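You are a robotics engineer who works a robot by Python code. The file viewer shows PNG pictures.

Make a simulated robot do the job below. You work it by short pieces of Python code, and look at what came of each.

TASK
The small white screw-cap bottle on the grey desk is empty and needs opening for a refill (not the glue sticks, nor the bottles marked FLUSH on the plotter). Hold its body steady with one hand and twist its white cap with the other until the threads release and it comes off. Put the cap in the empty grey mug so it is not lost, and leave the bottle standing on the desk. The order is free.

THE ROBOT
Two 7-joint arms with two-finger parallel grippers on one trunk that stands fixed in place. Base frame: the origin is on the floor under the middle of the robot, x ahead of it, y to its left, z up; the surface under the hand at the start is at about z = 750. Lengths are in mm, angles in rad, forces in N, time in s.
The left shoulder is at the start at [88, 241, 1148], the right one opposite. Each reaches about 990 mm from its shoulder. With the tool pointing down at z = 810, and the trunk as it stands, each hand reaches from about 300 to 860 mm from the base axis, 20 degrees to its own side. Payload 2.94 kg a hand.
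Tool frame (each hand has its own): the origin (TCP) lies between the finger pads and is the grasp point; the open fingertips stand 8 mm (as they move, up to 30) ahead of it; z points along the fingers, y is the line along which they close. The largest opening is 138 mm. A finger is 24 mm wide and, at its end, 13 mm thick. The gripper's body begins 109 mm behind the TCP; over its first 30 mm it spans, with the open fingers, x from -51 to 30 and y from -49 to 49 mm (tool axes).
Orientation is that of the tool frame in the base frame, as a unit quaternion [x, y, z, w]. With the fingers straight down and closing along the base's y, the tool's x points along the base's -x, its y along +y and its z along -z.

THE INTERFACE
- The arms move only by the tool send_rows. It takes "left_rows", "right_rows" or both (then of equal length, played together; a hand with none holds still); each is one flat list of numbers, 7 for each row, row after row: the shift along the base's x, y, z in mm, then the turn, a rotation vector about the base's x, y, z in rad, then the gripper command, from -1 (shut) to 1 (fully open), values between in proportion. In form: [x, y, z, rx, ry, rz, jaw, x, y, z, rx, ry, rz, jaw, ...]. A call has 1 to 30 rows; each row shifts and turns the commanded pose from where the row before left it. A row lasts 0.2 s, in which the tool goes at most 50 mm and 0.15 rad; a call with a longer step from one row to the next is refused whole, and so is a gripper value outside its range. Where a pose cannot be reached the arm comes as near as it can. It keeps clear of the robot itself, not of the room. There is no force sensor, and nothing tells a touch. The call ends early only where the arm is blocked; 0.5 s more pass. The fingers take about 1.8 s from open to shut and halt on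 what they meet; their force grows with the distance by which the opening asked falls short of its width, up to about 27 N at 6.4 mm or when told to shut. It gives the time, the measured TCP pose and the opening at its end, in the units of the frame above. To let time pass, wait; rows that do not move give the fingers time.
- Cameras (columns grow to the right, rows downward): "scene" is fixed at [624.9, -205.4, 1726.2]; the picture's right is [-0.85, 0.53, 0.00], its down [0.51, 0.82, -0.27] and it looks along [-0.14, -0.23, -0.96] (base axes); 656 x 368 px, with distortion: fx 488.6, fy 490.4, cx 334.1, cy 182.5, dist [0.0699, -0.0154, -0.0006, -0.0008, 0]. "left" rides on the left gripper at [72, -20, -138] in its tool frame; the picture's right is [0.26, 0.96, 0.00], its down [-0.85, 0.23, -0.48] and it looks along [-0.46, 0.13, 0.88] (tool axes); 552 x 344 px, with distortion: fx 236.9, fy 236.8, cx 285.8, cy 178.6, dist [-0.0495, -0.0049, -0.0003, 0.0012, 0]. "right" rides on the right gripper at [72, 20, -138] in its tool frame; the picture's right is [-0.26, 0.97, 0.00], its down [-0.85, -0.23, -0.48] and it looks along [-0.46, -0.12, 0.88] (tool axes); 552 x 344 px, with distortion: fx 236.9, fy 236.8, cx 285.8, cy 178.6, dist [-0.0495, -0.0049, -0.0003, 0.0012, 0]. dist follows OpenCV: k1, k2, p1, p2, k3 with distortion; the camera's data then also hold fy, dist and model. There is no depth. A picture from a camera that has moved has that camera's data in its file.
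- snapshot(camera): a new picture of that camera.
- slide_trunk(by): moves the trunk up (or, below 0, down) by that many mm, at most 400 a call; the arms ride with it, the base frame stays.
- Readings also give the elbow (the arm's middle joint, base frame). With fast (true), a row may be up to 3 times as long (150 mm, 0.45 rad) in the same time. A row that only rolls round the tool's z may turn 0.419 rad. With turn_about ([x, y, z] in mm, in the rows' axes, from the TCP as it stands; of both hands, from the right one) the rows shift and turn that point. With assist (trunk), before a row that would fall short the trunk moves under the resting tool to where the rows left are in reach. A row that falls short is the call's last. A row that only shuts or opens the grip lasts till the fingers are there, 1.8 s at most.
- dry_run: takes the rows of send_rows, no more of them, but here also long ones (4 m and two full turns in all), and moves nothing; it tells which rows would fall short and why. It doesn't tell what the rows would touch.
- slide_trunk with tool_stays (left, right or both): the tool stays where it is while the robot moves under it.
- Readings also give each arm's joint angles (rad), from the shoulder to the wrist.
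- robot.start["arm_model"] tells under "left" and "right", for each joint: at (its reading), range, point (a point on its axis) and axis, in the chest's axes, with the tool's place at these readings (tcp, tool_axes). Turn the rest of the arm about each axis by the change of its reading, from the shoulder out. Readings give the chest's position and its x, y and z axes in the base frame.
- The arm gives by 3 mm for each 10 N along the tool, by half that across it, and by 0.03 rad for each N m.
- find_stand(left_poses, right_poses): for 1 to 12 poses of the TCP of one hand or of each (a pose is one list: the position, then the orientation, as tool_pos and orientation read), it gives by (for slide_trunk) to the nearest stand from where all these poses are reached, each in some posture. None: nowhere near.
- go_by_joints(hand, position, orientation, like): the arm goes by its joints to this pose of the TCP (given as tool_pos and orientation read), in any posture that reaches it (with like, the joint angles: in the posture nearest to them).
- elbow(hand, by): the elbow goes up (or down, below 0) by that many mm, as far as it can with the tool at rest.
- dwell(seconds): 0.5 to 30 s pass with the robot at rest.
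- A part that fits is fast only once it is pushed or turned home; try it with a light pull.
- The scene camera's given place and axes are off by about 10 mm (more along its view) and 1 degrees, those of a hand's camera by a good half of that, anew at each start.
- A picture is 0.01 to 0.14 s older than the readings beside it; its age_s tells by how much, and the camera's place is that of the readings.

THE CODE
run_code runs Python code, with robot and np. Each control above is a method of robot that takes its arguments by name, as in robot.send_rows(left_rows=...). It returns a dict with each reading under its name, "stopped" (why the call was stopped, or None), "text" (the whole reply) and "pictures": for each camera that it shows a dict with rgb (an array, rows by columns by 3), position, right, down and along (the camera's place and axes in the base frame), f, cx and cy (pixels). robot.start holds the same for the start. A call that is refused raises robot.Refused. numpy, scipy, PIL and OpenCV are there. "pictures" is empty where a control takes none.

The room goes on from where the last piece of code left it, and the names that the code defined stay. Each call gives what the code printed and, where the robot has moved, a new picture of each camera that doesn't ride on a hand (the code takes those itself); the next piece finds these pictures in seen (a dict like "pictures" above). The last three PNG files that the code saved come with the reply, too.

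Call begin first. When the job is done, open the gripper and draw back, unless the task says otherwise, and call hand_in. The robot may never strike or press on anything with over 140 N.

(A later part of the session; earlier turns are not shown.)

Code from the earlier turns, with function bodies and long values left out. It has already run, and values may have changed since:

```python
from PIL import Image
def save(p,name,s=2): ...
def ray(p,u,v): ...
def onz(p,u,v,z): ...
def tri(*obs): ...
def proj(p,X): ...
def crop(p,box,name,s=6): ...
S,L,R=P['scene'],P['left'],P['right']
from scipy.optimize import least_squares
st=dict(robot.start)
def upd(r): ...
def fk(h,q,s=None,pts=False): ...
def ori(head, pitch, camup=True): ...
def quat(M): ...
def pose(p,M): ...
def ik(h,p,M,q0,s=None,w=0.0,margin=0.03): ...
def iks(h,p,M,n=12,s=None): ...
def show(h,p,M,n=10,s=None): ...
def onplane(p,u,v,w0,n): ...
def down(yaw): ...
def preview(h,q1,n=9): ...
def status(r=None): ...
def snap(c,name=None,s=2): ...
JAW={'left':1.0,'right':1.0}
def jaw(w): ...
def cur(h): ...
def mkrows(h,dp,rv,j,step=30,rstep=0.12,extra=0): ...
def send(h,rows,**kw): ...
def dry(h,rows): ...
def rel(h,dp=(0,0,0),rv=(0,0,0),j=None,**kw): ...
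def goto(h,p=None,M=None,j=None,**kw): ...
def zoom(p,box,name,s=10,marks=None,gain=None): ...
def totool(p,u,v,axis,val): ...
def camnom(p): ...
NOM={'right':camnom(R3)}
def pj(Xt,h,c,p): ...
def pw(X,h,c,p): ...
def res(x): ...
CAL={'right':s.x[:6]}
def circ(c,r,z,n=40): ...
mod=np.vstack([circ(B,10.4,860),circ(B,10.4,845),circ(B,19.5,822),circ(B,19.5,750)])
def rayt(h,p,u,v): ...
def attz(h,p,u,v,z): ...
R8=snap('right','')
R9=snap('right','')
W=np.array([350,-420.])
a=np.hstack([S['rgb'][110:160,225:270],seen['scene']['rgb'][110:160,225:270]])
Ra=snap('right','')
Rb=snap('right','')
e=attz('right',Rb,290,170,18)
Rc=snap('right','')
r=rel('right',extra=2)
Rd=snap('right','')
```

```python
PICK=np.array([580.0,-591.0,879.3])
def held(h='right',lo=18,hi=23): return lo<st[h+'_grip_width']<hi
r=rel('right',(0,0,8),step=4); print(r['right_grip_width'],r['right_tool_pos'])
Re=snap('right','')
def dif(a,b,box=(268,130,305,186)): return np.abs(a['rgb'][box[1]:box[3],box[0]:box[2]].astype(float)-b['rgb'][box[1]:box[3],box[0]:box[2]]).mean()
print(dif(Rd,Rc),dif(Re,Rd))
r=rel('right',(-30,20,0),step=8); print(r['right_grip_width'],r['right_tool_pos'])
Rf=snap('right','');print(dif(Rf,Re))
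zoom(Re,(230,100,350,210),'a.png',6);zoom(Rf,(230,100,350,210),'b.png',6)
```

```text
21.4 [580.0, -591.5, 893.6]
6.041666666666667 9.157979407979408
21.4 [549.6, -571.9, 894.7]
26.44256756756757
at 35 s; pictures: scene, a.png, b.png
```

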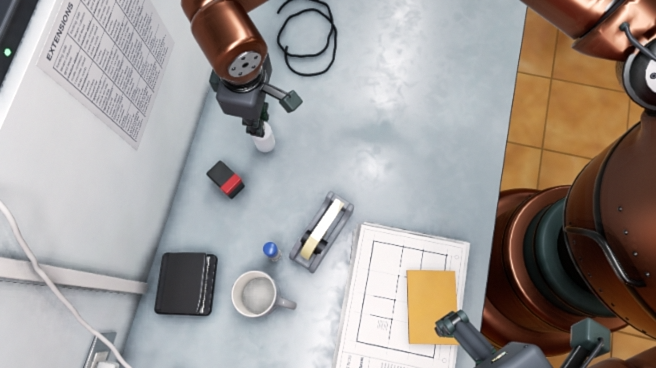

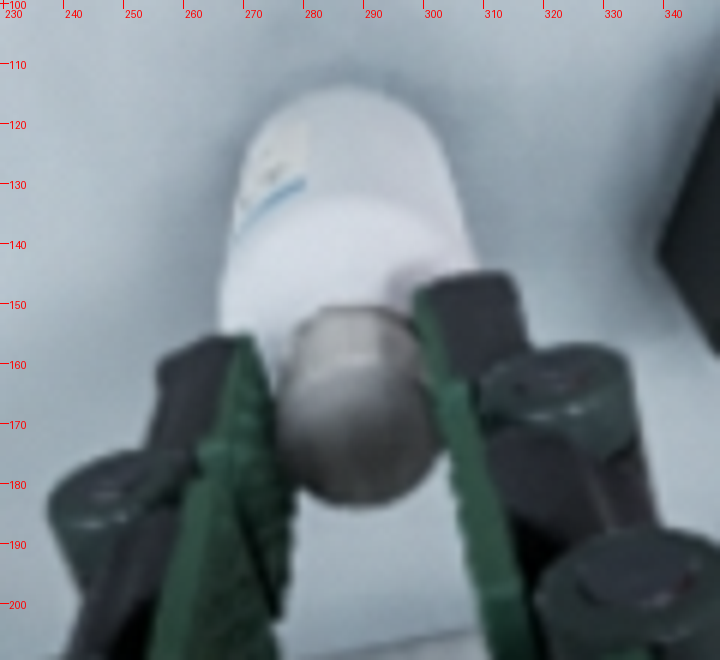

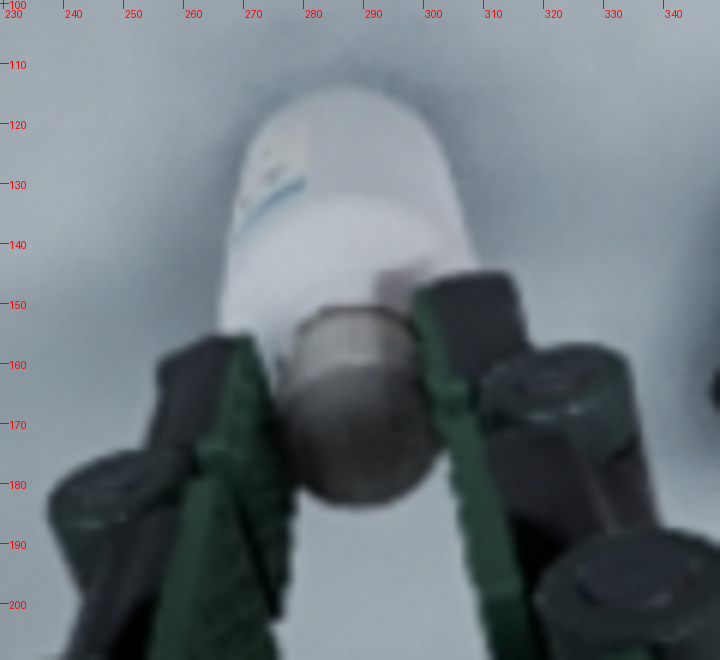

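```python
for p in [(490,-545,894),(420,-490,894),(W[0],W[1],894)]:
    r=goto('right',p,down(136),step=12); print(r['right_grip_width'],r['right_tool_pos'])
    if not held(): break
status()
Rg=snap('right','right.png')
zoom(Rg,(230,100,350,210),'b.png',6)
```

```text
21.4 [491.2, -546.4, 893.9]
21.4 [419.7, -489.8, 893.7]
21.4 [351.1, -417.0, 894.5]
left [506.5, -50.4, 1092.8] x [-1.    -0.002  0.002] z [-0.002  0.004 -1.   ] w 138.3 q [1.728, 0.513, -0.81, 1.81, 1.791, -2.007, 1.723] elb [460.8, 270.8, 1197.7]
right [351.1, -417.0, 894.5] x [-0.719  0.695 -0.002] z [-0.002 -0.004 -1.   ] w 21.4 q [0.834, 2.046, -0.958, 2.224, -1.335, 1.162, -1.899] elb [82.4, -592.6, 1282.4]
t 41.4 chest [43.1, -0.5, 1131.5]
at 41 s; pictures: scene, right.png, b.png
```

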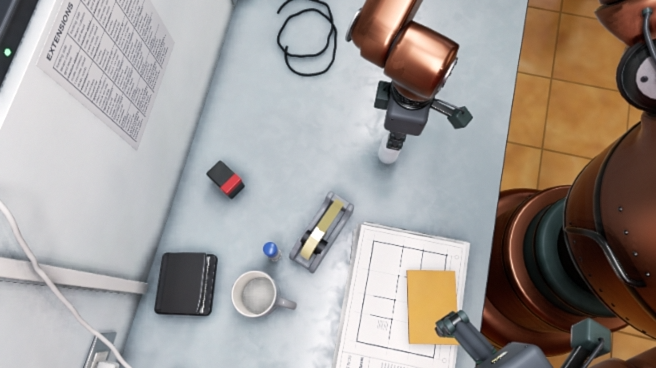

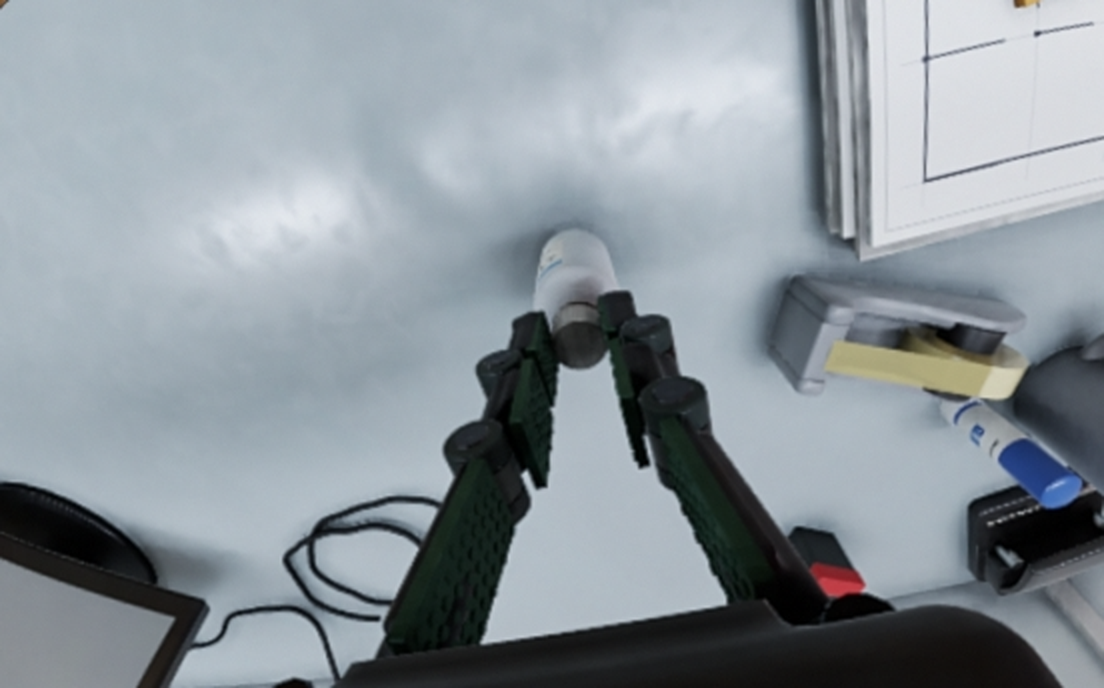

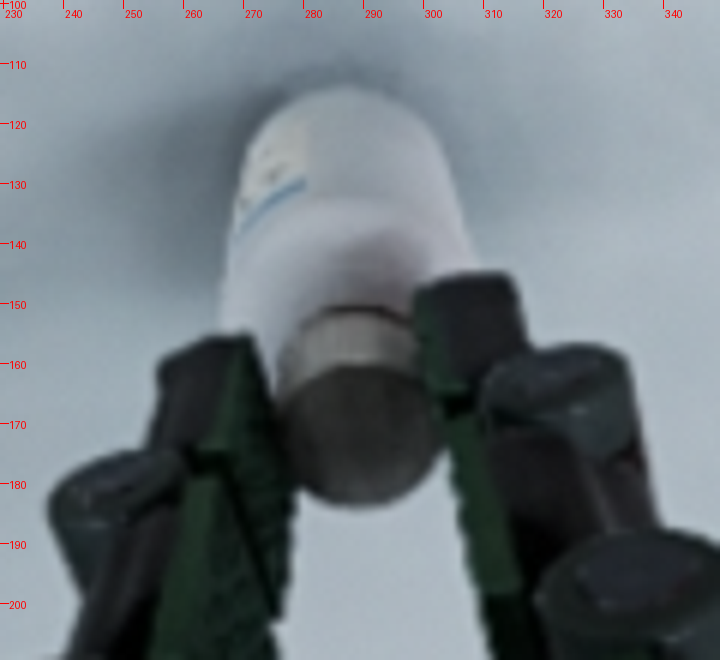

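```python
r=goto('right',(W[0],W[1],884),down(136),step=5)
r=goto('right',(W[0],W[1],879.3),down(136),step=2); status()
ML=ori(-75,20)
pL0=np.r_[W,795]-ML[:,2]*160+np.array([0,0,70])
qL,e=ik('left',pL0,ML,[1.6,0.15,-2.0,1.95,-0.5,-0.9,-1.05],w=0.5);print(pL0,qL,e)
preview('left',qL,13)
```

```text
left [506.6, -50.6, 1092.7] x [-1.    -0.002  0.002] z [-0.002  0.004 -1.   ] w 138.3 q [1.728, 0.515, -0.81, 1.81, 1.791, -2.007, 1.723] elb [460.1, 273.0, 1199.6]
right [347.0, -421.6, 880.2] x [-0.719  0.695  0.   ] z [-0.003 -0.003 -1.   ] w 21.4 q [0.812, 2.039, -0.981, 2.215, -1.356, 1.129, -1.911] elb [82.8, -593.1, 1279.8]
t 43.1 chest [43.2, -0.7, 1131.5]
[ 311.086 -274.772  919.723] [ 1.757  0.305 -1.978  2.236 -0.377 -0.985 -1.099] 0.0007508305773299324
0.0 tcp [ 507.  -49. 1094.] z [-0.  0. -1.] elb [ 458.  273. 1199.] wr [ 507.  -49. 1351.]
0.08 tcp [ 533.  -70. 1070.] z [ 0.15 -0.01 -0.99] elb [ 459.  265. 1196.] wr [ 495.  -68. 1325.]
0.17 tcp [ 557.  -92. 1052.] z [ 0.3  -0.02 -0.95] elb [ 460.  257. 1192.] wr [ 480.  -85. 1297.]
0.25 tcp [ 575. -114. 1039.] z [ 0.44 -0.06 -0.9 ] elb [ 461.  250. 1188.] wr [ 462.  -99. 1269.]
0.33 tcp [ 586. -139. 1029.] z [ 0.56 -0.11 -0.82] elb [ 461.  243. 1184.] wr [ 442. -110. 1240.]
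0.42 tcp [ 588. -165. 1022.] z [ 0.66 -0.19 -0.73] elb [ 462.  236. 1180.] wr [ 420. -118. 1210.]
0.5 tcp [ 580. -193. 1015.] z [ 0.72 -0.28 -0.64] elb [ 462.  230. 1175.] wr [ 396. -121. 1179.]
0.58 tcp [ 560. -221. 1007.] z [ 0.74 -0.4  -0.55] elb [ 462.  224. 1171.] wr [ 371. -120. 1148.]
0.67 tcp [ 529. -247.  996.] z [ 0.71 -0.52 -0.47] elb [ 462.  218. 1167.] wr [ 345. -114. 1117.]
0.75 tcp [ 486. -268.  982.] z [ 0.65 -0.64 -0.41] elb [ 462.  213. 1163.] wr [ 320. -103. 1087.]
0.83 tcp [ 435. -281.  965.] z [ 0.54 -0.75 -0.36] elb [ 461.  208. 1160.] wr [ 295.  -87. 1058.]
0.92 tcp [ 375. -284.  943.] z [ 0.41 -0.85 -0.34] elb [ 461.  203. 1156.] wr [ 271.  -66. 1032.]
1.0 tcp [ 311. -275.  920.] z [ 0.24 -0.91 -0.34] elb [ 460.  198. 1153.] wr [ 249.  -42. 1008.]
at 43 s; pictures: scene
```

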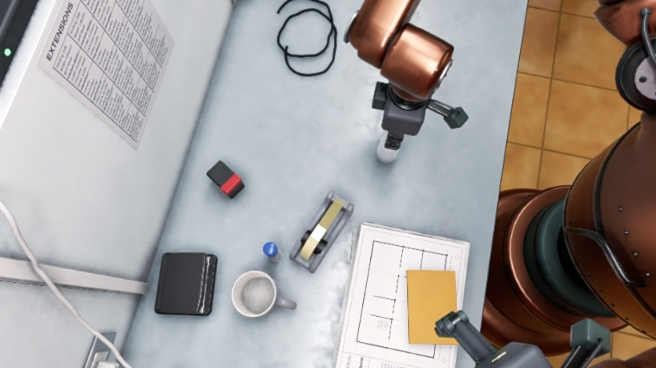

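```python
L0=snap('left','')
rel('left',j=jaw(70))
ML=ori(-78,20)
pL0=np.r_[W,795]-ML[:,2]*150+np.array([0,0,65])
qL,e=ik('left',pL0,ML,qL,w=0.5);print(pL0,qL,e)
r=robot.go_by_joints(hand='left',position=[float(a) for a in pL0],orientation=quat(ML),like=[float(a) for a in qL]); status(r)
L1=snap('left','left.png')
```

```text
[ 320.694 -282.126  911.303] [ 1.737  0.327 -1.973  2.17  -0.434 -0.861 -1.083] 0.0004709475271840689
left [320.5, -281.3, 910.2] x [ 0.071 -0.332  0.94 ] z [ 0.195 -0.92  -0.34 ] w 70.3 q [1.731, 0.33, -1.962, 2.178, -0.424, -0.864, -1.101] elb [462.9, 210.6, 1143.7]
right [346.9, -421.6, 880.2] x [-0.719  0.695  0.   ] z [-0.003 -0.003 -1.   ] w 21.4 q [0.815, 2.046, -0.979, 2.217, -1.349, 1.131, -1.915] elb [84.9, -591.9, 1276.2]
t 48.6 chest [43.1, -0.4, 1129.0]
at 49 s; pictures: scene, left.png
```

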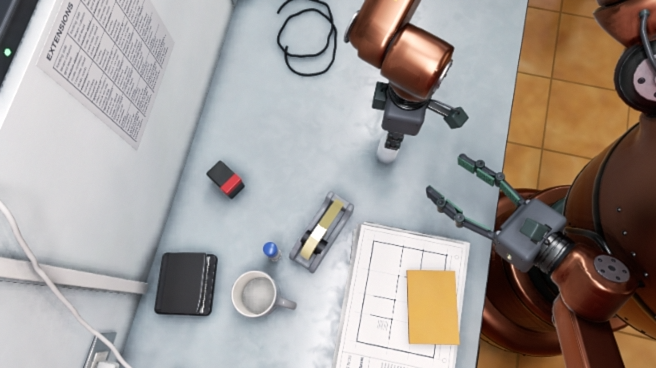

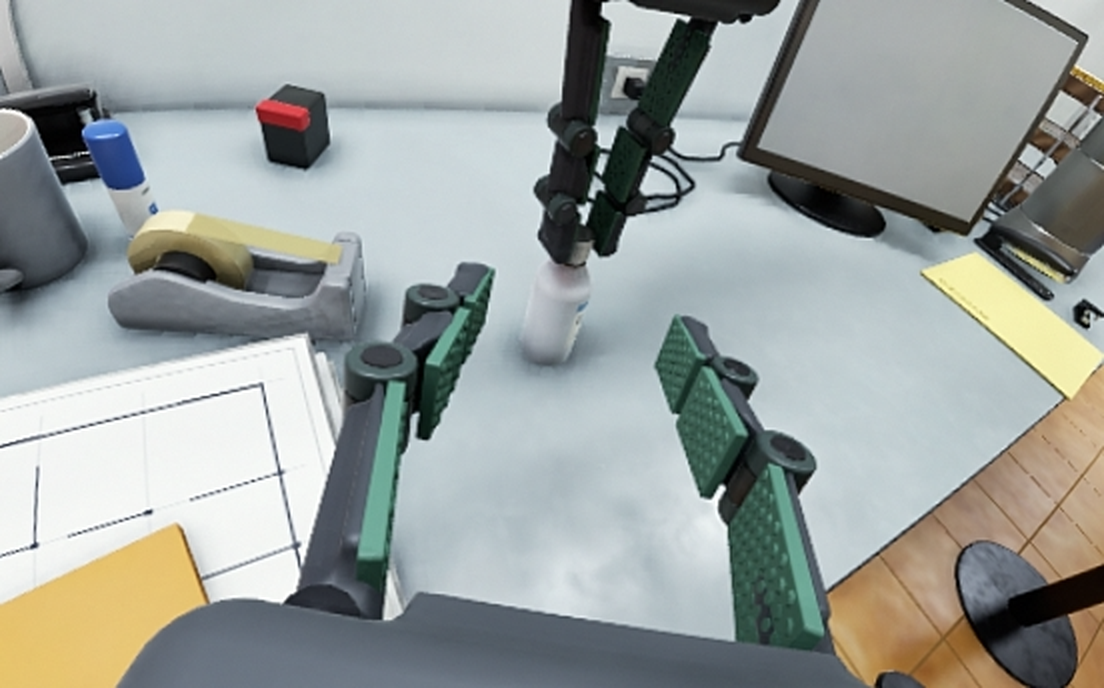

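```python
Wb=np.array([347.5,-421.3])
goto('left',np.r_[Wb,797]-ML[:,2]*110+np.array([0,0,15]),ML,step=20)
goto('left',np.r_[Wb,797]-ML[:,2]*70,ML,step=15); status()
L2=snap('left','left.png')
zoom(L2,(200,60,380,230),'a.png',6,gain=(0,220))
zoom(L0,(150,110,440,250),'b.png',5,gain=(0,200))
```

```text
left [335.7, -358.2, 820.8] x [ 0.068 -0.339  0.938] z [ 0.198 -0.917 -0.346] w 70.3 q [1.571, 0.113, -1.974, 1.805, -0.499, -0.75, -1.075] elb [440.0, 152.8, 1060.1]
right [346.9, -421.5, 880.3] x [-0.719  0.695  0.   ] z [-0.003 -0.003 -1.   ] w 21.4 q [0.815, 2.046, -0.979, 2.217, -1.349, 1.131, -1.915] elb [79.7, -592.5, 1278.4]
t 51.2 chest [43.1, -0.3, 1129.0]
at 51 s; pictures: scene, left.png, a.png, b.png
```

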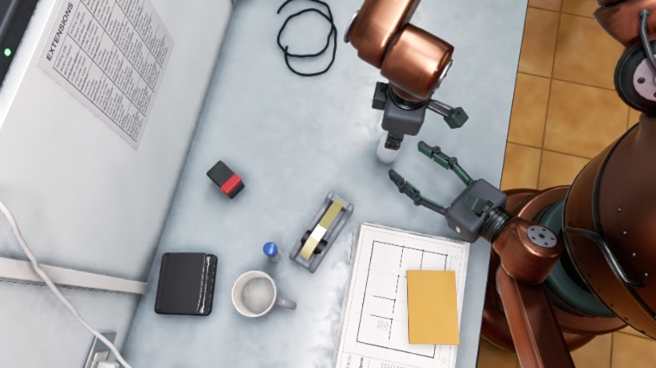

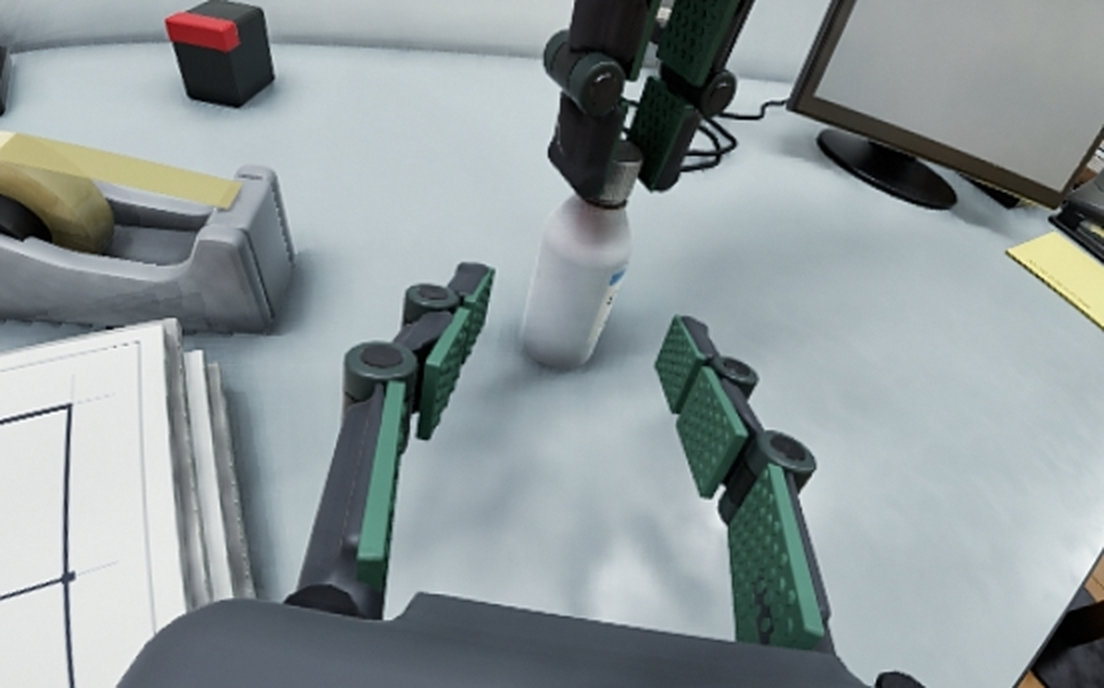

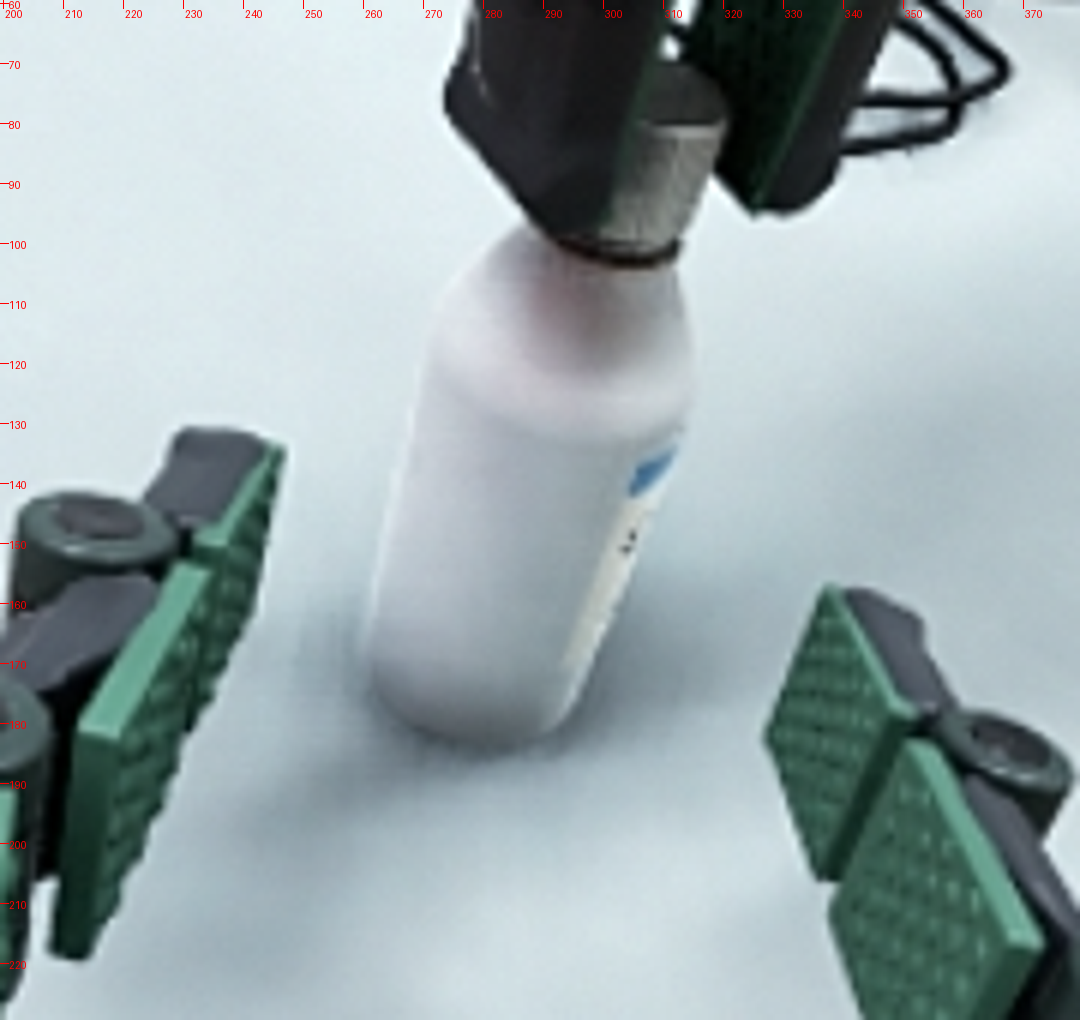

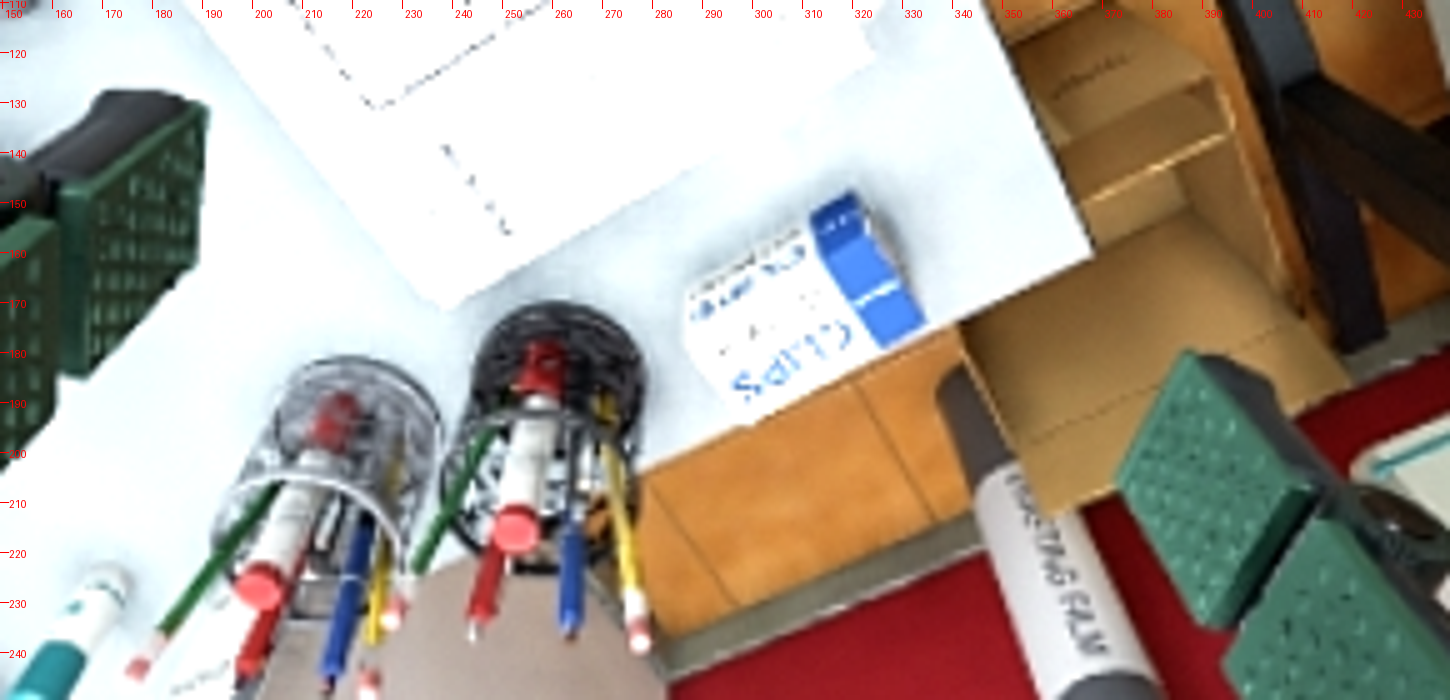

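```python
NOM['left']=(np.array([72.,-20,-138]),camnom(L2)[1]);print(camnom(L2),camnom(L1))
FL=[(138.3,0,-1,1,(191.5,131)),(138.3,0,-1,-1,(189.5,162)),(138.3,0,1,1,(387,179.5)),(138.3,0,1,-1,(372.5,205.5)),
(70.3,1,-1,1,(247,134)),(70.3,1,-1,-1,(242.5,161)),(70.3,1,1,1,(337,157)),(70.3,1,1,-1,(326.5,182.5))]
def resL(x):
    c=x[:6];zt=x[6:8];a=11.8;o=[]
    for w,i,sy,sx,uv in FL: o+=list((pj([sx*a,sy*w/2,zt[i]],'left',c,L2)[0]-uv)/0.7)
    o+=list(c[:3]/4)+list(c[3:]/0.008)+[(zt[0]-8.5)/0.7,(zt[1]-27)/1.5]
    return np.array(o)
sl=least_squares(resL,np.r_[np.zeros(6),8,26]);print(sl.x,np.round(sl.fun,1))
CAL['left']=sl.x[:6]
def bmodel(c,z0=0): return np.vstack([circ(c,10.8,860+z0),circ(c,10.8,845+z0),circ(c,19.7,822+z0),circ(c,19.7,752+z0)])
zoom(L2,(230,60,350,200),'a.png',7,marks=pw(bmodel(Wb),'left',CAL['left'],L2))
zoom(L1,(240,100,320,200),'b.png',9,marks=pw(bmodel(Wb),'left',CAL['left'],L1))
```

```text
(array([  71.647,  -17.605, -138.721]), array([[ 0.262, -0.85 , -0.458],
       [ 0.965,  0.23 ,  0.125],
       [-0.001, -0.474,  0.88 ]])) (array([  73.85 ,  -18.141, -137.893]), array([[ 0.264, -0.848, -0.459],
       [ 0.964,  0.233,  0.125],
       [ 0.001, -0.475,  0.88 ]]))
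[-0.534 -1.437 -2.202  0.003 -0.004  0.001  8.255 28.436] [ 0.4 -0.8 -0.5  0.5 -0.7 -0.1  0.   0.   0.8 -0.4 -0.8  1.3  0.2 -0.3
  0.4 -0.1 -0.1 -0.4 -0.6  0.4 -0.6  0.1 -0.4  1. ]
at 51 s; pictures: a.png, b.png
```

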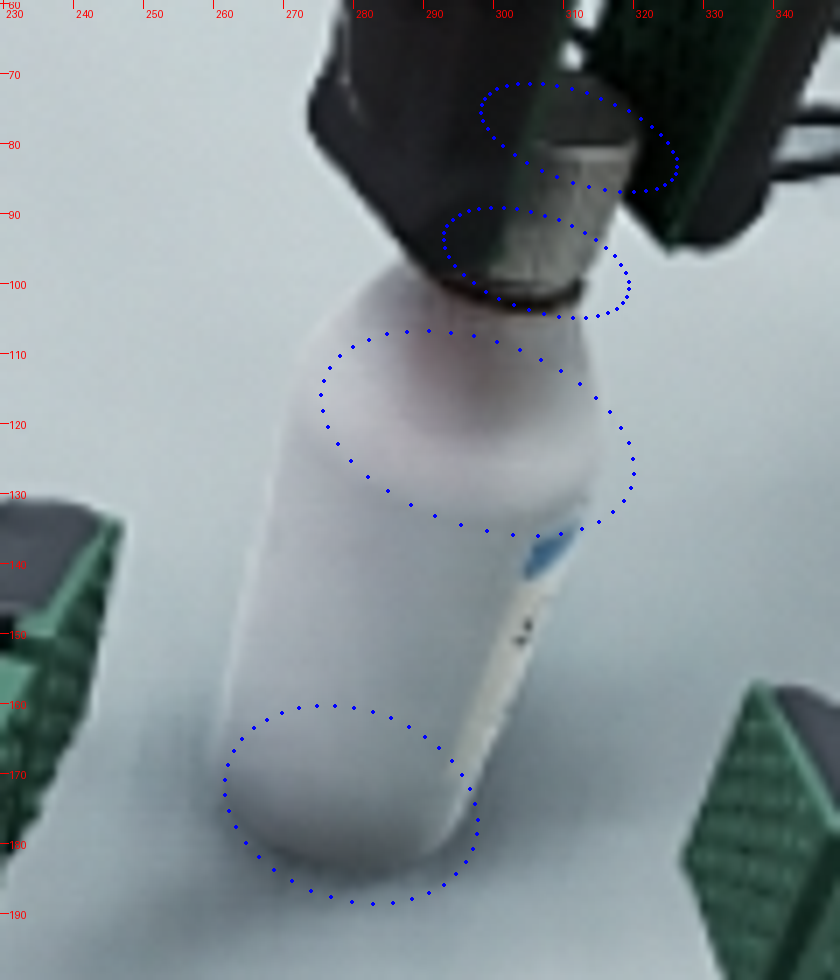

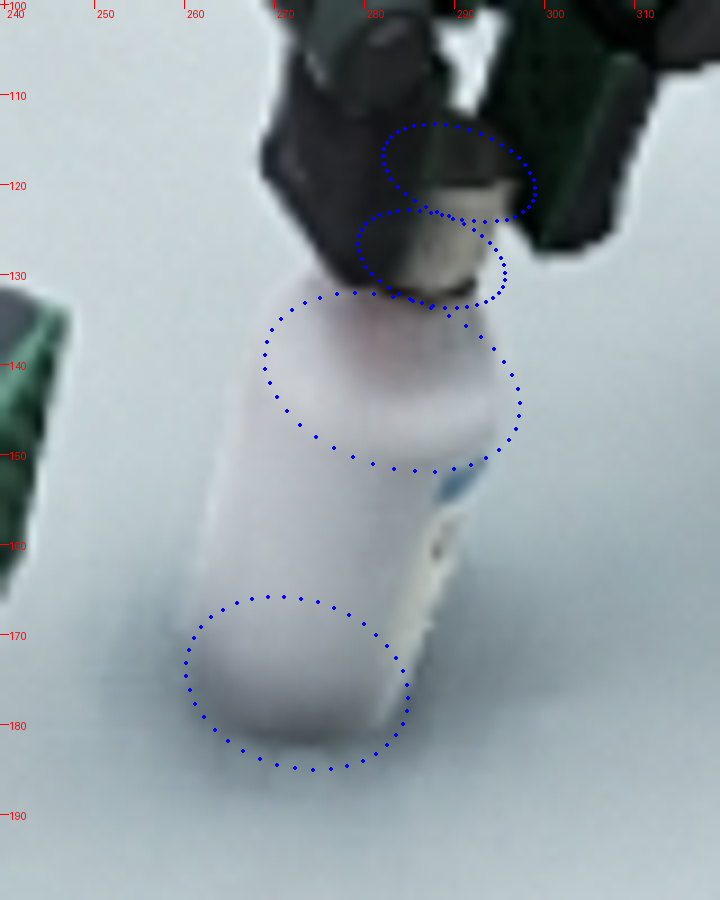

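```python
rel('right',j=jaw(27)); rel('right',j=jaw(46)); status()
L3=snap('left',''); Rh=snap('right','')
zoom(L3,(230,55,350,200),'a.png',7,marks=pw(bmodel(Wb),'left',CAL['left'],L3))
zoom(Rh,(230,100,350,210),'b.png',8,marks=pw(bmodel(Wb),'right',CAL['right'],Rh),gain=(0,220))
```

```text
left [335.9, -357.7, 820.6] x [ 0.074 -0.332  0.94 ] z [ 0.196 -0.92  -0.34 ] w 70.3 q [1.566, 0.115, -1.972, 1.803, -0.506, -0.747, -1.07] elb [445.0, 154.6, 1056.0]
right [348.6, -422.2, 880.1] x [-0.719  0.695 -0.005] z [ 0.002 -0.005 -1.   ] w 45.8 q [0.815, 2.047, -0.977, 2.224, -1.356, 1.126, -1.908] elb [82.4, -593.0, 1281.4]
t 52.6 chest [43.2, -0.4, 1129.0]
at 53 s; pictures: scene, a.png, b.png
```

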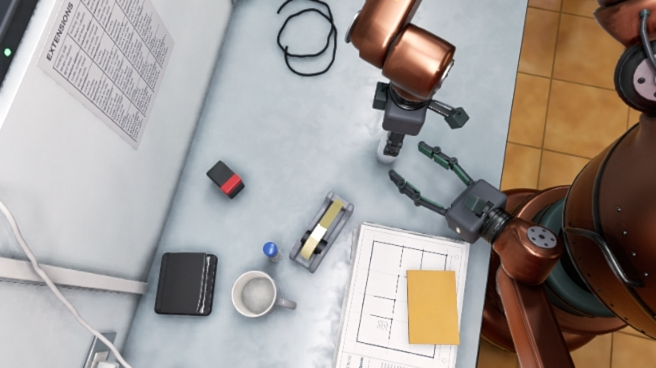

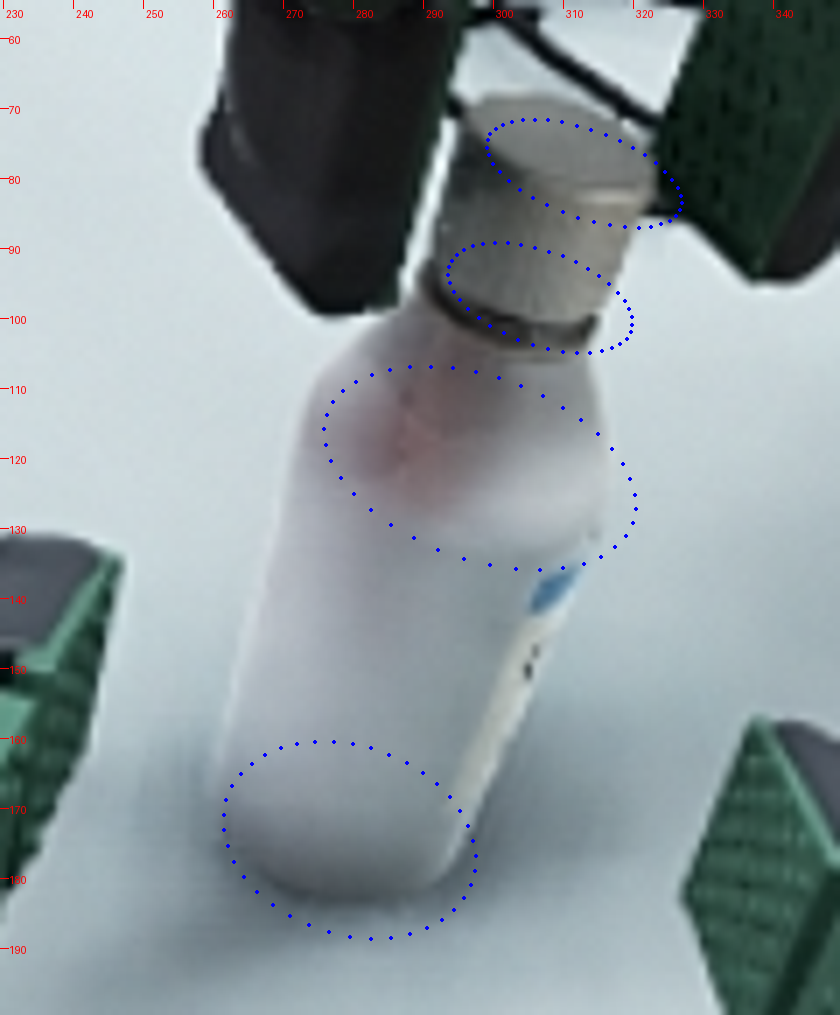

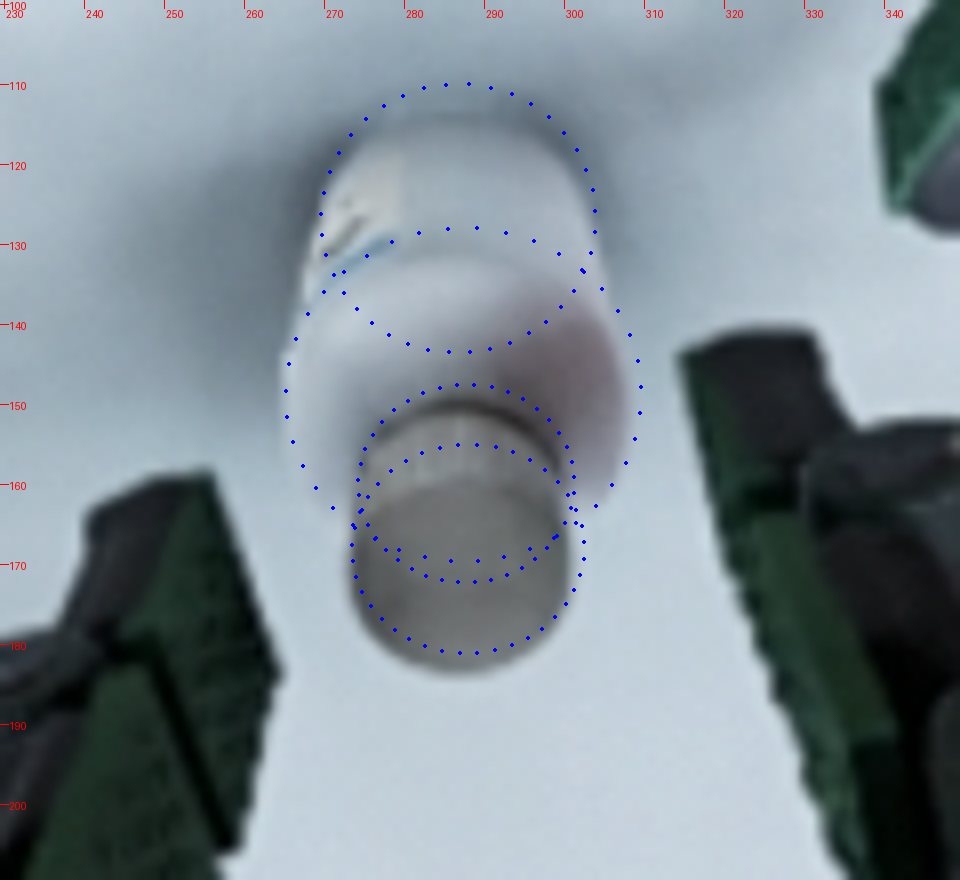

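```python
def wray(h,p,u,v):
    o,d=rayt(h,p,u,v); return p['tcp']+p['M']@o,p['M']@d
def wtri(*obs):
    A=np.zeros((3,3));b=np.zeros(3);Q=[]
    for h,p,u,v in obs:
        o,d=wray(h,p,u,v);M=np.eye(3)-np.outer(d,d);A+=M;b+=M@o;Q.append((o,M))
    X=np.linalg.solve(A,b); return X,[round(float(np.linalg.norm(M@(X-o))),1) for o,M in Q]
X,_=wtri(('left',L3,309,74.7),('right',Rh,286.8,171.3));print(X,_)
rel('right',(0,0,20),step=10)
Wb=np.array([350.0,-422.5])
goto('left',np.r_[Wb,797]-ML[:,2]*35,ML,step=12)
goto('left',np.r_[Wb,797]-ML[:,2]*12,ML,step=8); status()
L4=snap('left','left.png')
zoom(L4,(210,30,380,240),'a.png',5,marks=pw(bmodel(Wb,1),'left',CAL['left'],L4))
```

```text
[ 349.828 -423.926  860.254] [1.9, 1.9]
left [346.7, -411.8, 800.4] x [ 0.069 -0.341  0.937] z [ 0.194 -0.917 -0.348] w 70.3 q [1.531, -0.007, -1.946, 1.583, -0.496, -0.648, -1.056] elb [422.1, 113.2, 1037.3]
right [349.4, -422.1, 899.4] x [-0.719  0.695 -0.005] z [ 0.002 -0.005 -1.   ] w 45.8 q [0.902, 2.065, -1.021, 2.225, -1.328, 1.168, -1.922] elb [73.3, -590.8, 1285.5]
t 55.6 chest [44.0, -1.7, 1129.4]
at 56 s; pictures: scene, left.png, a.png
```

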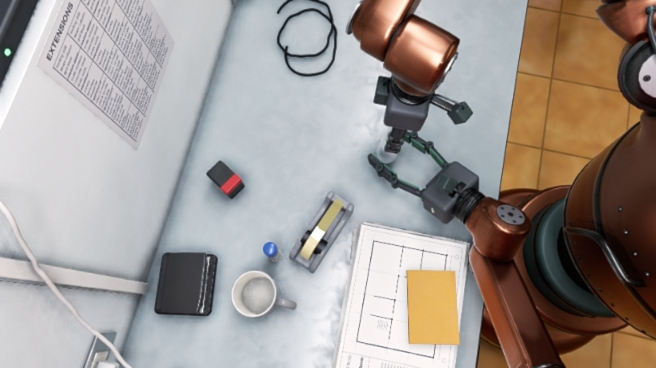

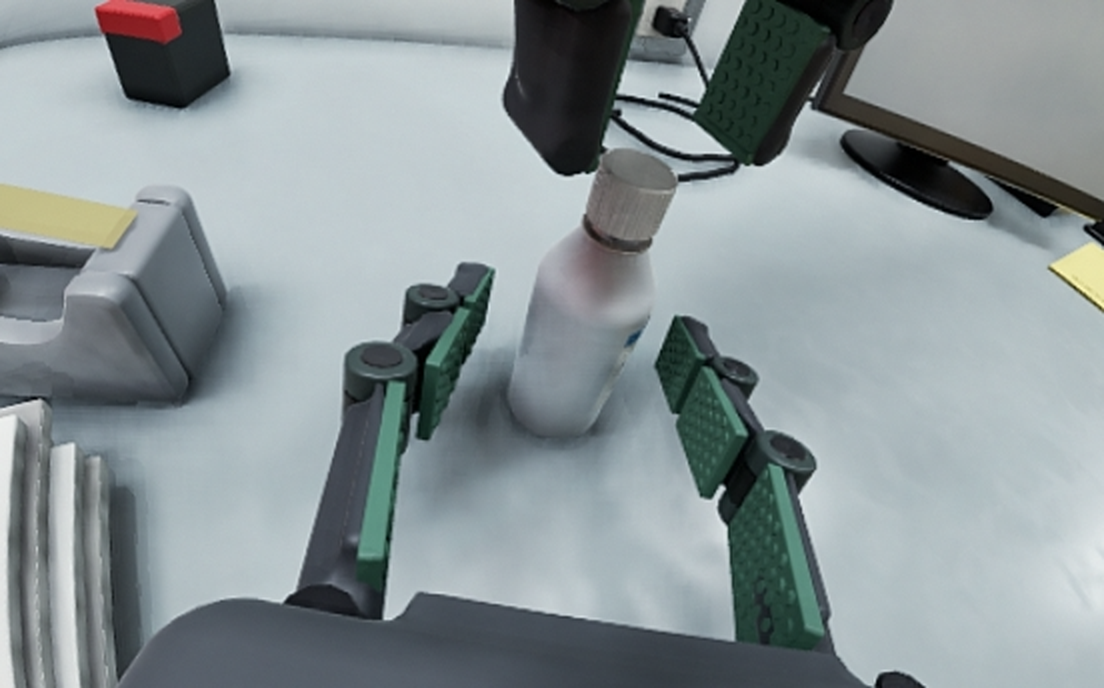

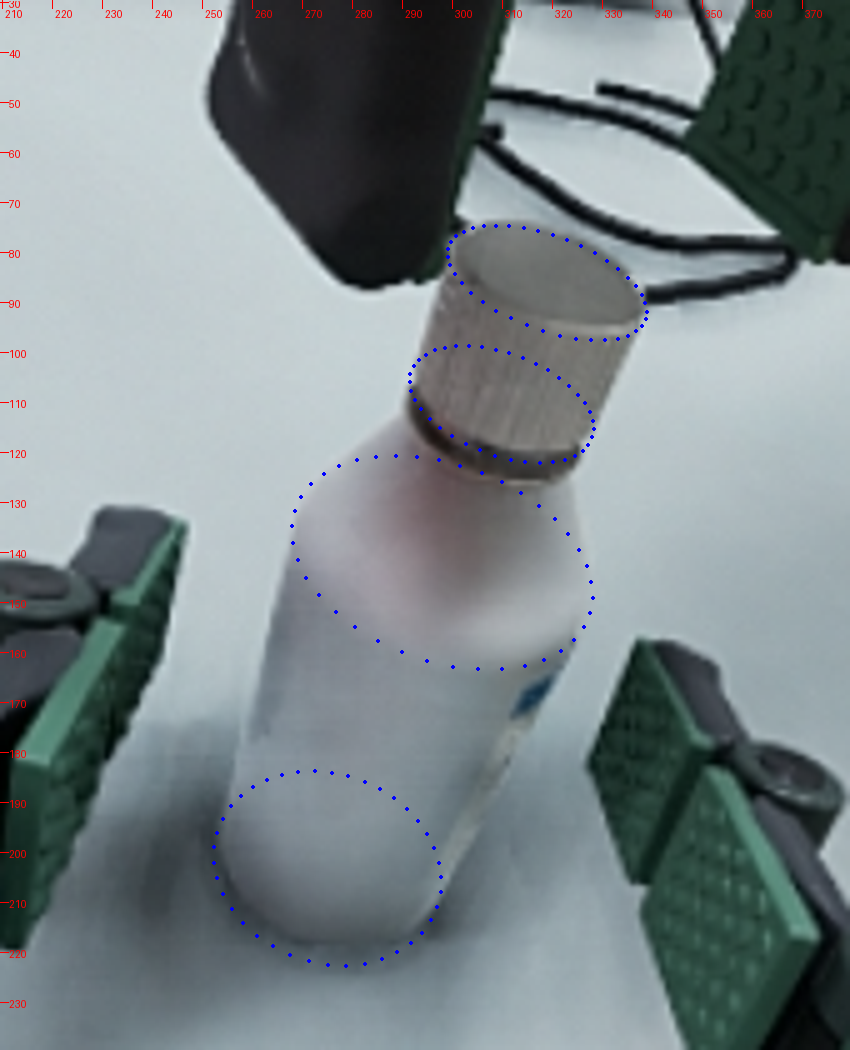

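```python
rel('left',(1.0,0.2,0))
rel('left',j=jaw(46))
r=rel('left',j=-1,extra=3); status()
L5=snap('left','')
zoom(L5,(210,30,380,240),'a.png',5,marks=pw(bmodel(Wb,1),'left',CAL['left'],L5))
rows=mkrows('right',(0,0,0),(0,0,-4.5),JAW['right'],rstep=0.3)
print(dry('right',rows))
```

```text
left [347.0, -411.8, 800.7] x [ 0.07  -0.343  0.937] z [ 0.196 -0.916 -0.35 ] w 39.2 q [1.532, -0.005, -1.946, 1.583, -0.494, -0.644, -1.056] elb [422.5, 113.0, 1036.6]
right [349.4, -422.0, 899.4] x [-0.719  0.695 -0.005] z [ 0.002 -0.005 -1.   ] w 45.8 q [0.902, 2.065, -1.021, 2.225, -1.326, 1.166, -1.922] elb [73.3, -590.8, 1285.5]
t 58.2 chest [44.0, -1.6, 1129.4]
every row is in reach
at 58 s; pictures: scene, a.png
```

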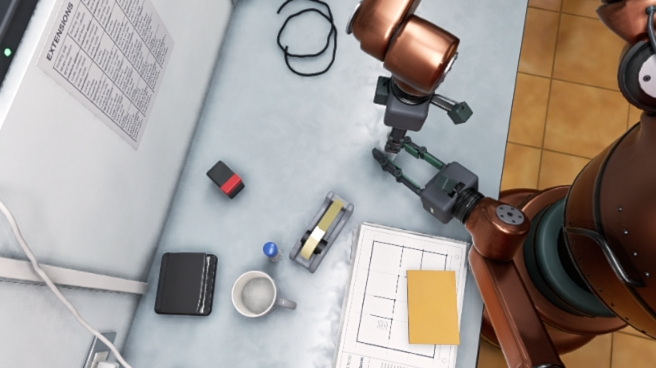

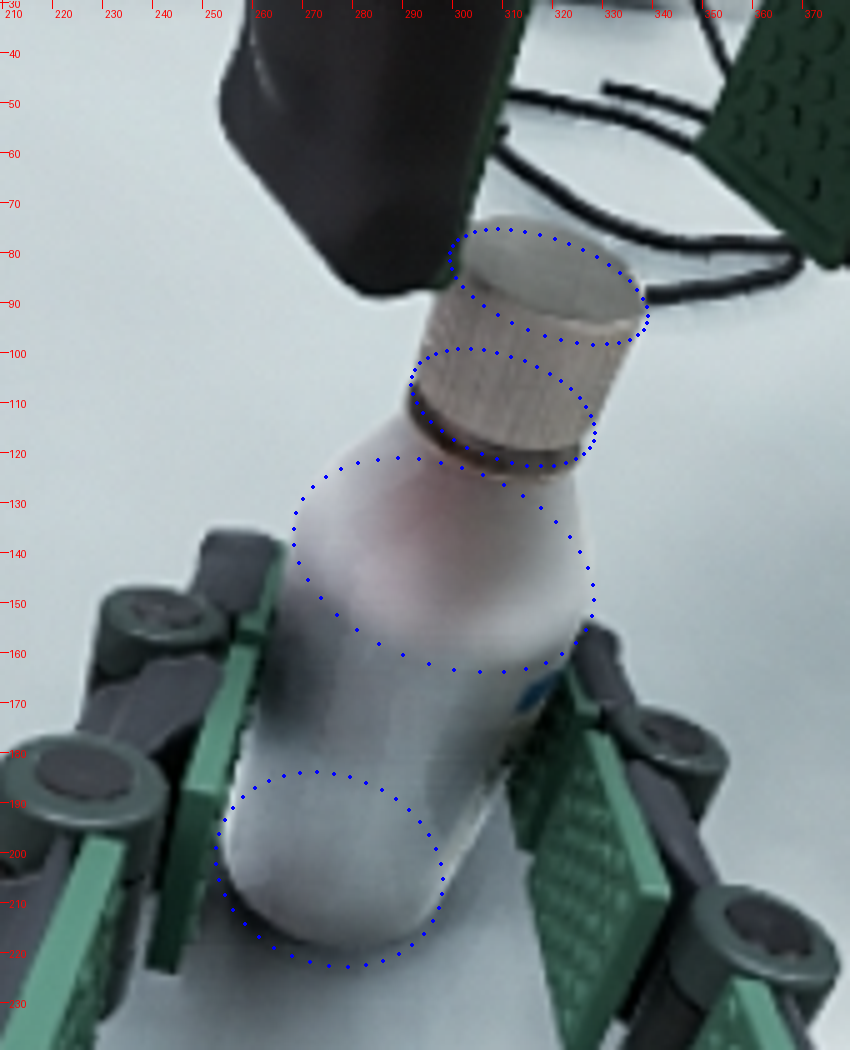

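```python
WS=[snap('right','')]
for i in range(3):
    r=rel('right',(0,0,0),(0,0,-1.5),rstep=0.25); print(r['right_tool_pos'],r['right_joint angles'],r['left_tool_pos'],r['left_grip_width'],r['chest position'])
    if r['stopped']: break
    WS.append(snap('right',''))
def tile(names,out,n=2):
    ims=[Image.open(a) for a in names];w,h=ims[0].size
    T=Image.new('RGB',(w*n,h*((len(ims)+n-1)//n)))
    for i,im in enumerate(ims): T.paste(im,(w*(i%n),h*(i//n)))
    T.save(out)
import os
for i,p in enumerate(WS): zoom(p,(260,130,315,185),f'/tmp/w{i}.jpg',10,marks=pw(circ(Wb,10.8,861),'right',CAL['right'],p))
tile([f'/tmp/w{i}.jpg' for i in range(len(WS))],'a.png')
status()
```

```text
[349.3, -422.5, 899.3] [0.81, 2.072, -0.942, 2.213, -1.302, 1.154, -0.438] [347.0, -411.8, 800.6] 39.2 [44.0, -1.7, 1129.4]
[349.3, -421.9, 899.7] [0.763, 2.082, -0.899, 2.215, -1.292, 1.14, 1.054] [347.2, -411.7, 800.6] 39.2 [44.2, -1.6, 1129.0]
[348.6, -422.1, 899.5] [0.698, 2.105, -0.846, 2.22, -1.279, 1.112, 2.545] [347.0, -411.8, 800.7] 39.2 [44.3, -0.8, 1127.8]
left [347.0, -411.8, 800.7] x [ 0.07  -0.343  0.937] z [ 0.198 -0.916 -0.35 ] w 39.2 q [1.538, -0.005, -1.944, 1.587, -0.489, -0.646, -1.058] elb [425.6, 113.7, 1038.3]
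right [348.6, -422.1, 899.5] x [-0.525 -0.851 -0.003] z [ 0.003  0.002 -1.   ] w 45.8 q [0.698, 2.105, -0.846, 2.22, -1.279, 1.112, 2.545] elb [72.5, -580.9, 1297.5]
t 63.5 chest [44.3, -0.8, 1127.8]
at 63 s; pictures: scene, a.png
```

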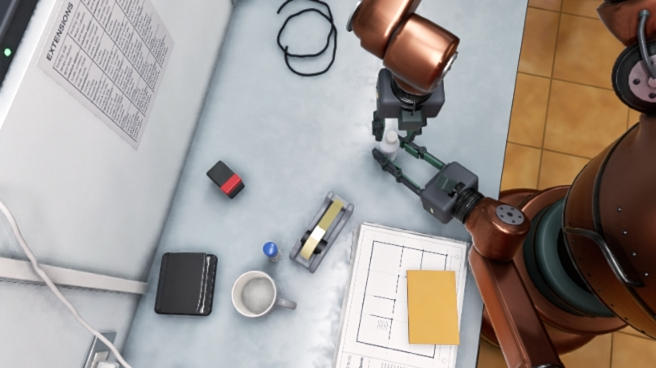

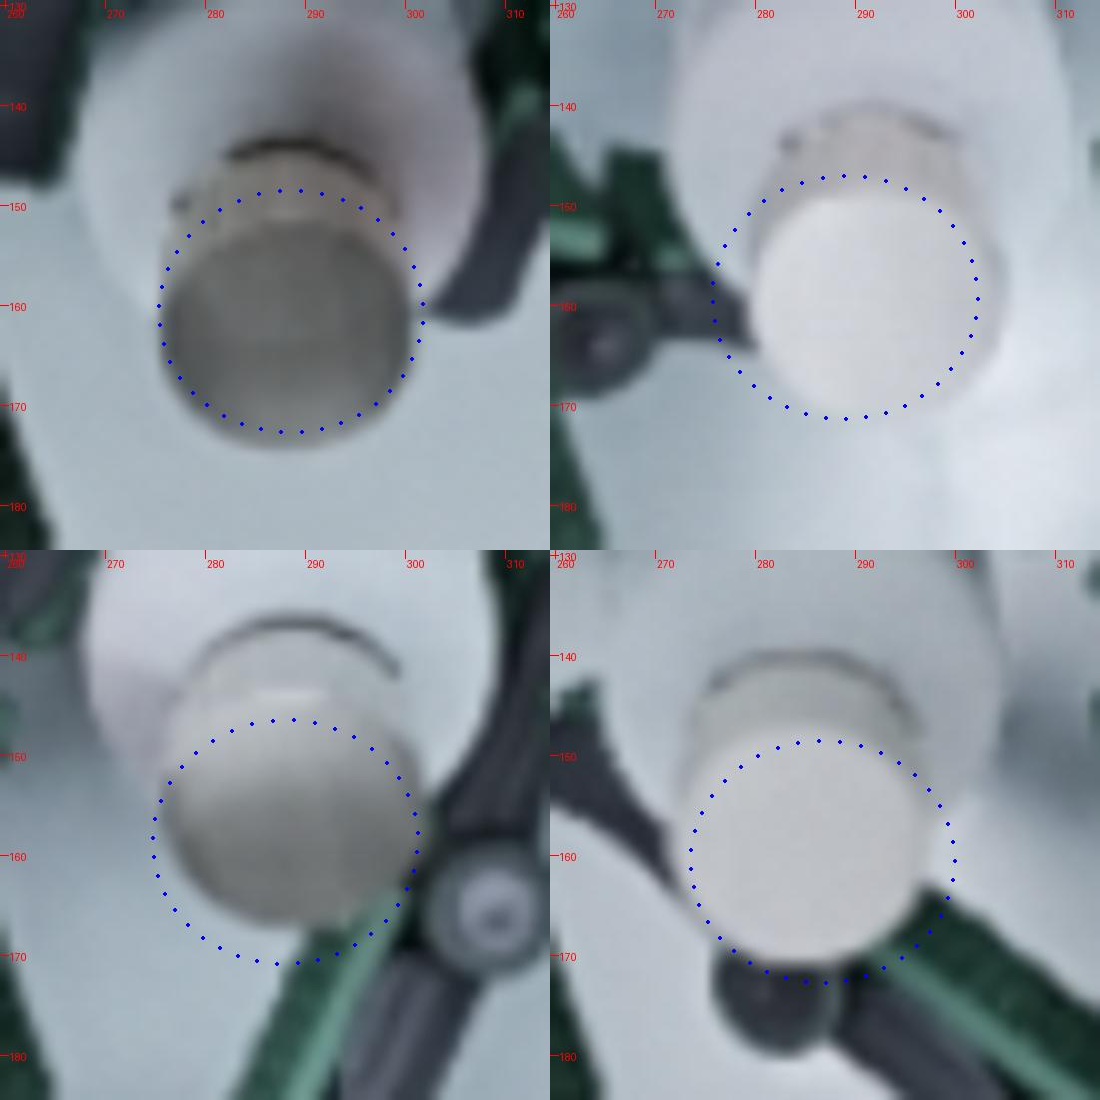

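```python
uv=[(288,163),(292.3,159.8),(288.8,155.8),(284.8,159.3)]
A=[];b=[]
for p,(u,v) in zip(WS,uv):
    e=attz('right',p,u,v,39)[:2]; Mt=p['M'][:2,:2].T
    A.append(np.hstack([Mt,np.eye(2)])); b.append(e); print(e,p['M'][:2,:2]@e)
x,*_=np.linalg.lstsq(np.vstack(A),np.hstack(b),rcond=None); print('offset base',x[:2],'bias tool',x[2:],np.vstack(A)@x-np.hstack(b))
BIAS=x[2:]
rel('right',(x[0],x[1],0),extra=1)
Ri=snap('right','')
rel('right',(0,0,-20.5),step=7,extra=1); status()
Rj=snap('right',''); L6=snap('left','')
zoom(Ri,(260,130,315,195),'/tmp/w0.jpg',10,marks=pj(circ(BIAS,10.8,39),'right',CAL['right'],Ri))
zoom(Rj,(260,130,315,195),'/tmp/w1.jpg',10,marks=pj(circ(BIAS,10.8,18.5),'right',CAL['right'],Ri))
tile(['/tmp/w0.jpg','/tmp/w1.jpg'],'a.png')
zoom(L6,(240,30,400,180),'b.png',6)
```

```text
[-2.483 -0.866] [ 1.183 -2.349]
[-0.625  3.258] [ 2.097 -2.571]
[3.538 1.383] [ 2.063 -3.189]
[ 1.402 -2.55 ] [ 1.434 -2.533]
offset base [ 1.673 -2.655] bias tool [0.388 0.156] [-0.177  0.277  0.051 -0.115 -0.241 -0.05   0.366 -0.112]
left [346.9, -411.7, 800.8] x [ 0.07  -0.343  0.937] z [ 0.198 -0.916 -0.35 ] w 39.2 q [1.538, -0.005, -1.944, 1.587, -0.489, -0.646, -1.058] elb [425.6, 113.7, 1038.3]
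right [350.2, -424.1, 878.3] x [-0.524 -0.852 -0.004] z [ 0.003  0.004 -1.   ] w 45.8 q [0.67, 2.068, -0.86, 2.21, -1.326, 1.086, 2.557] elb [82.7, -588.4, 1288.7]
t 65.5 chest [44.2, -0.6, 1127.8]
at 65 s; pictures: scene, a.png, b.png
```

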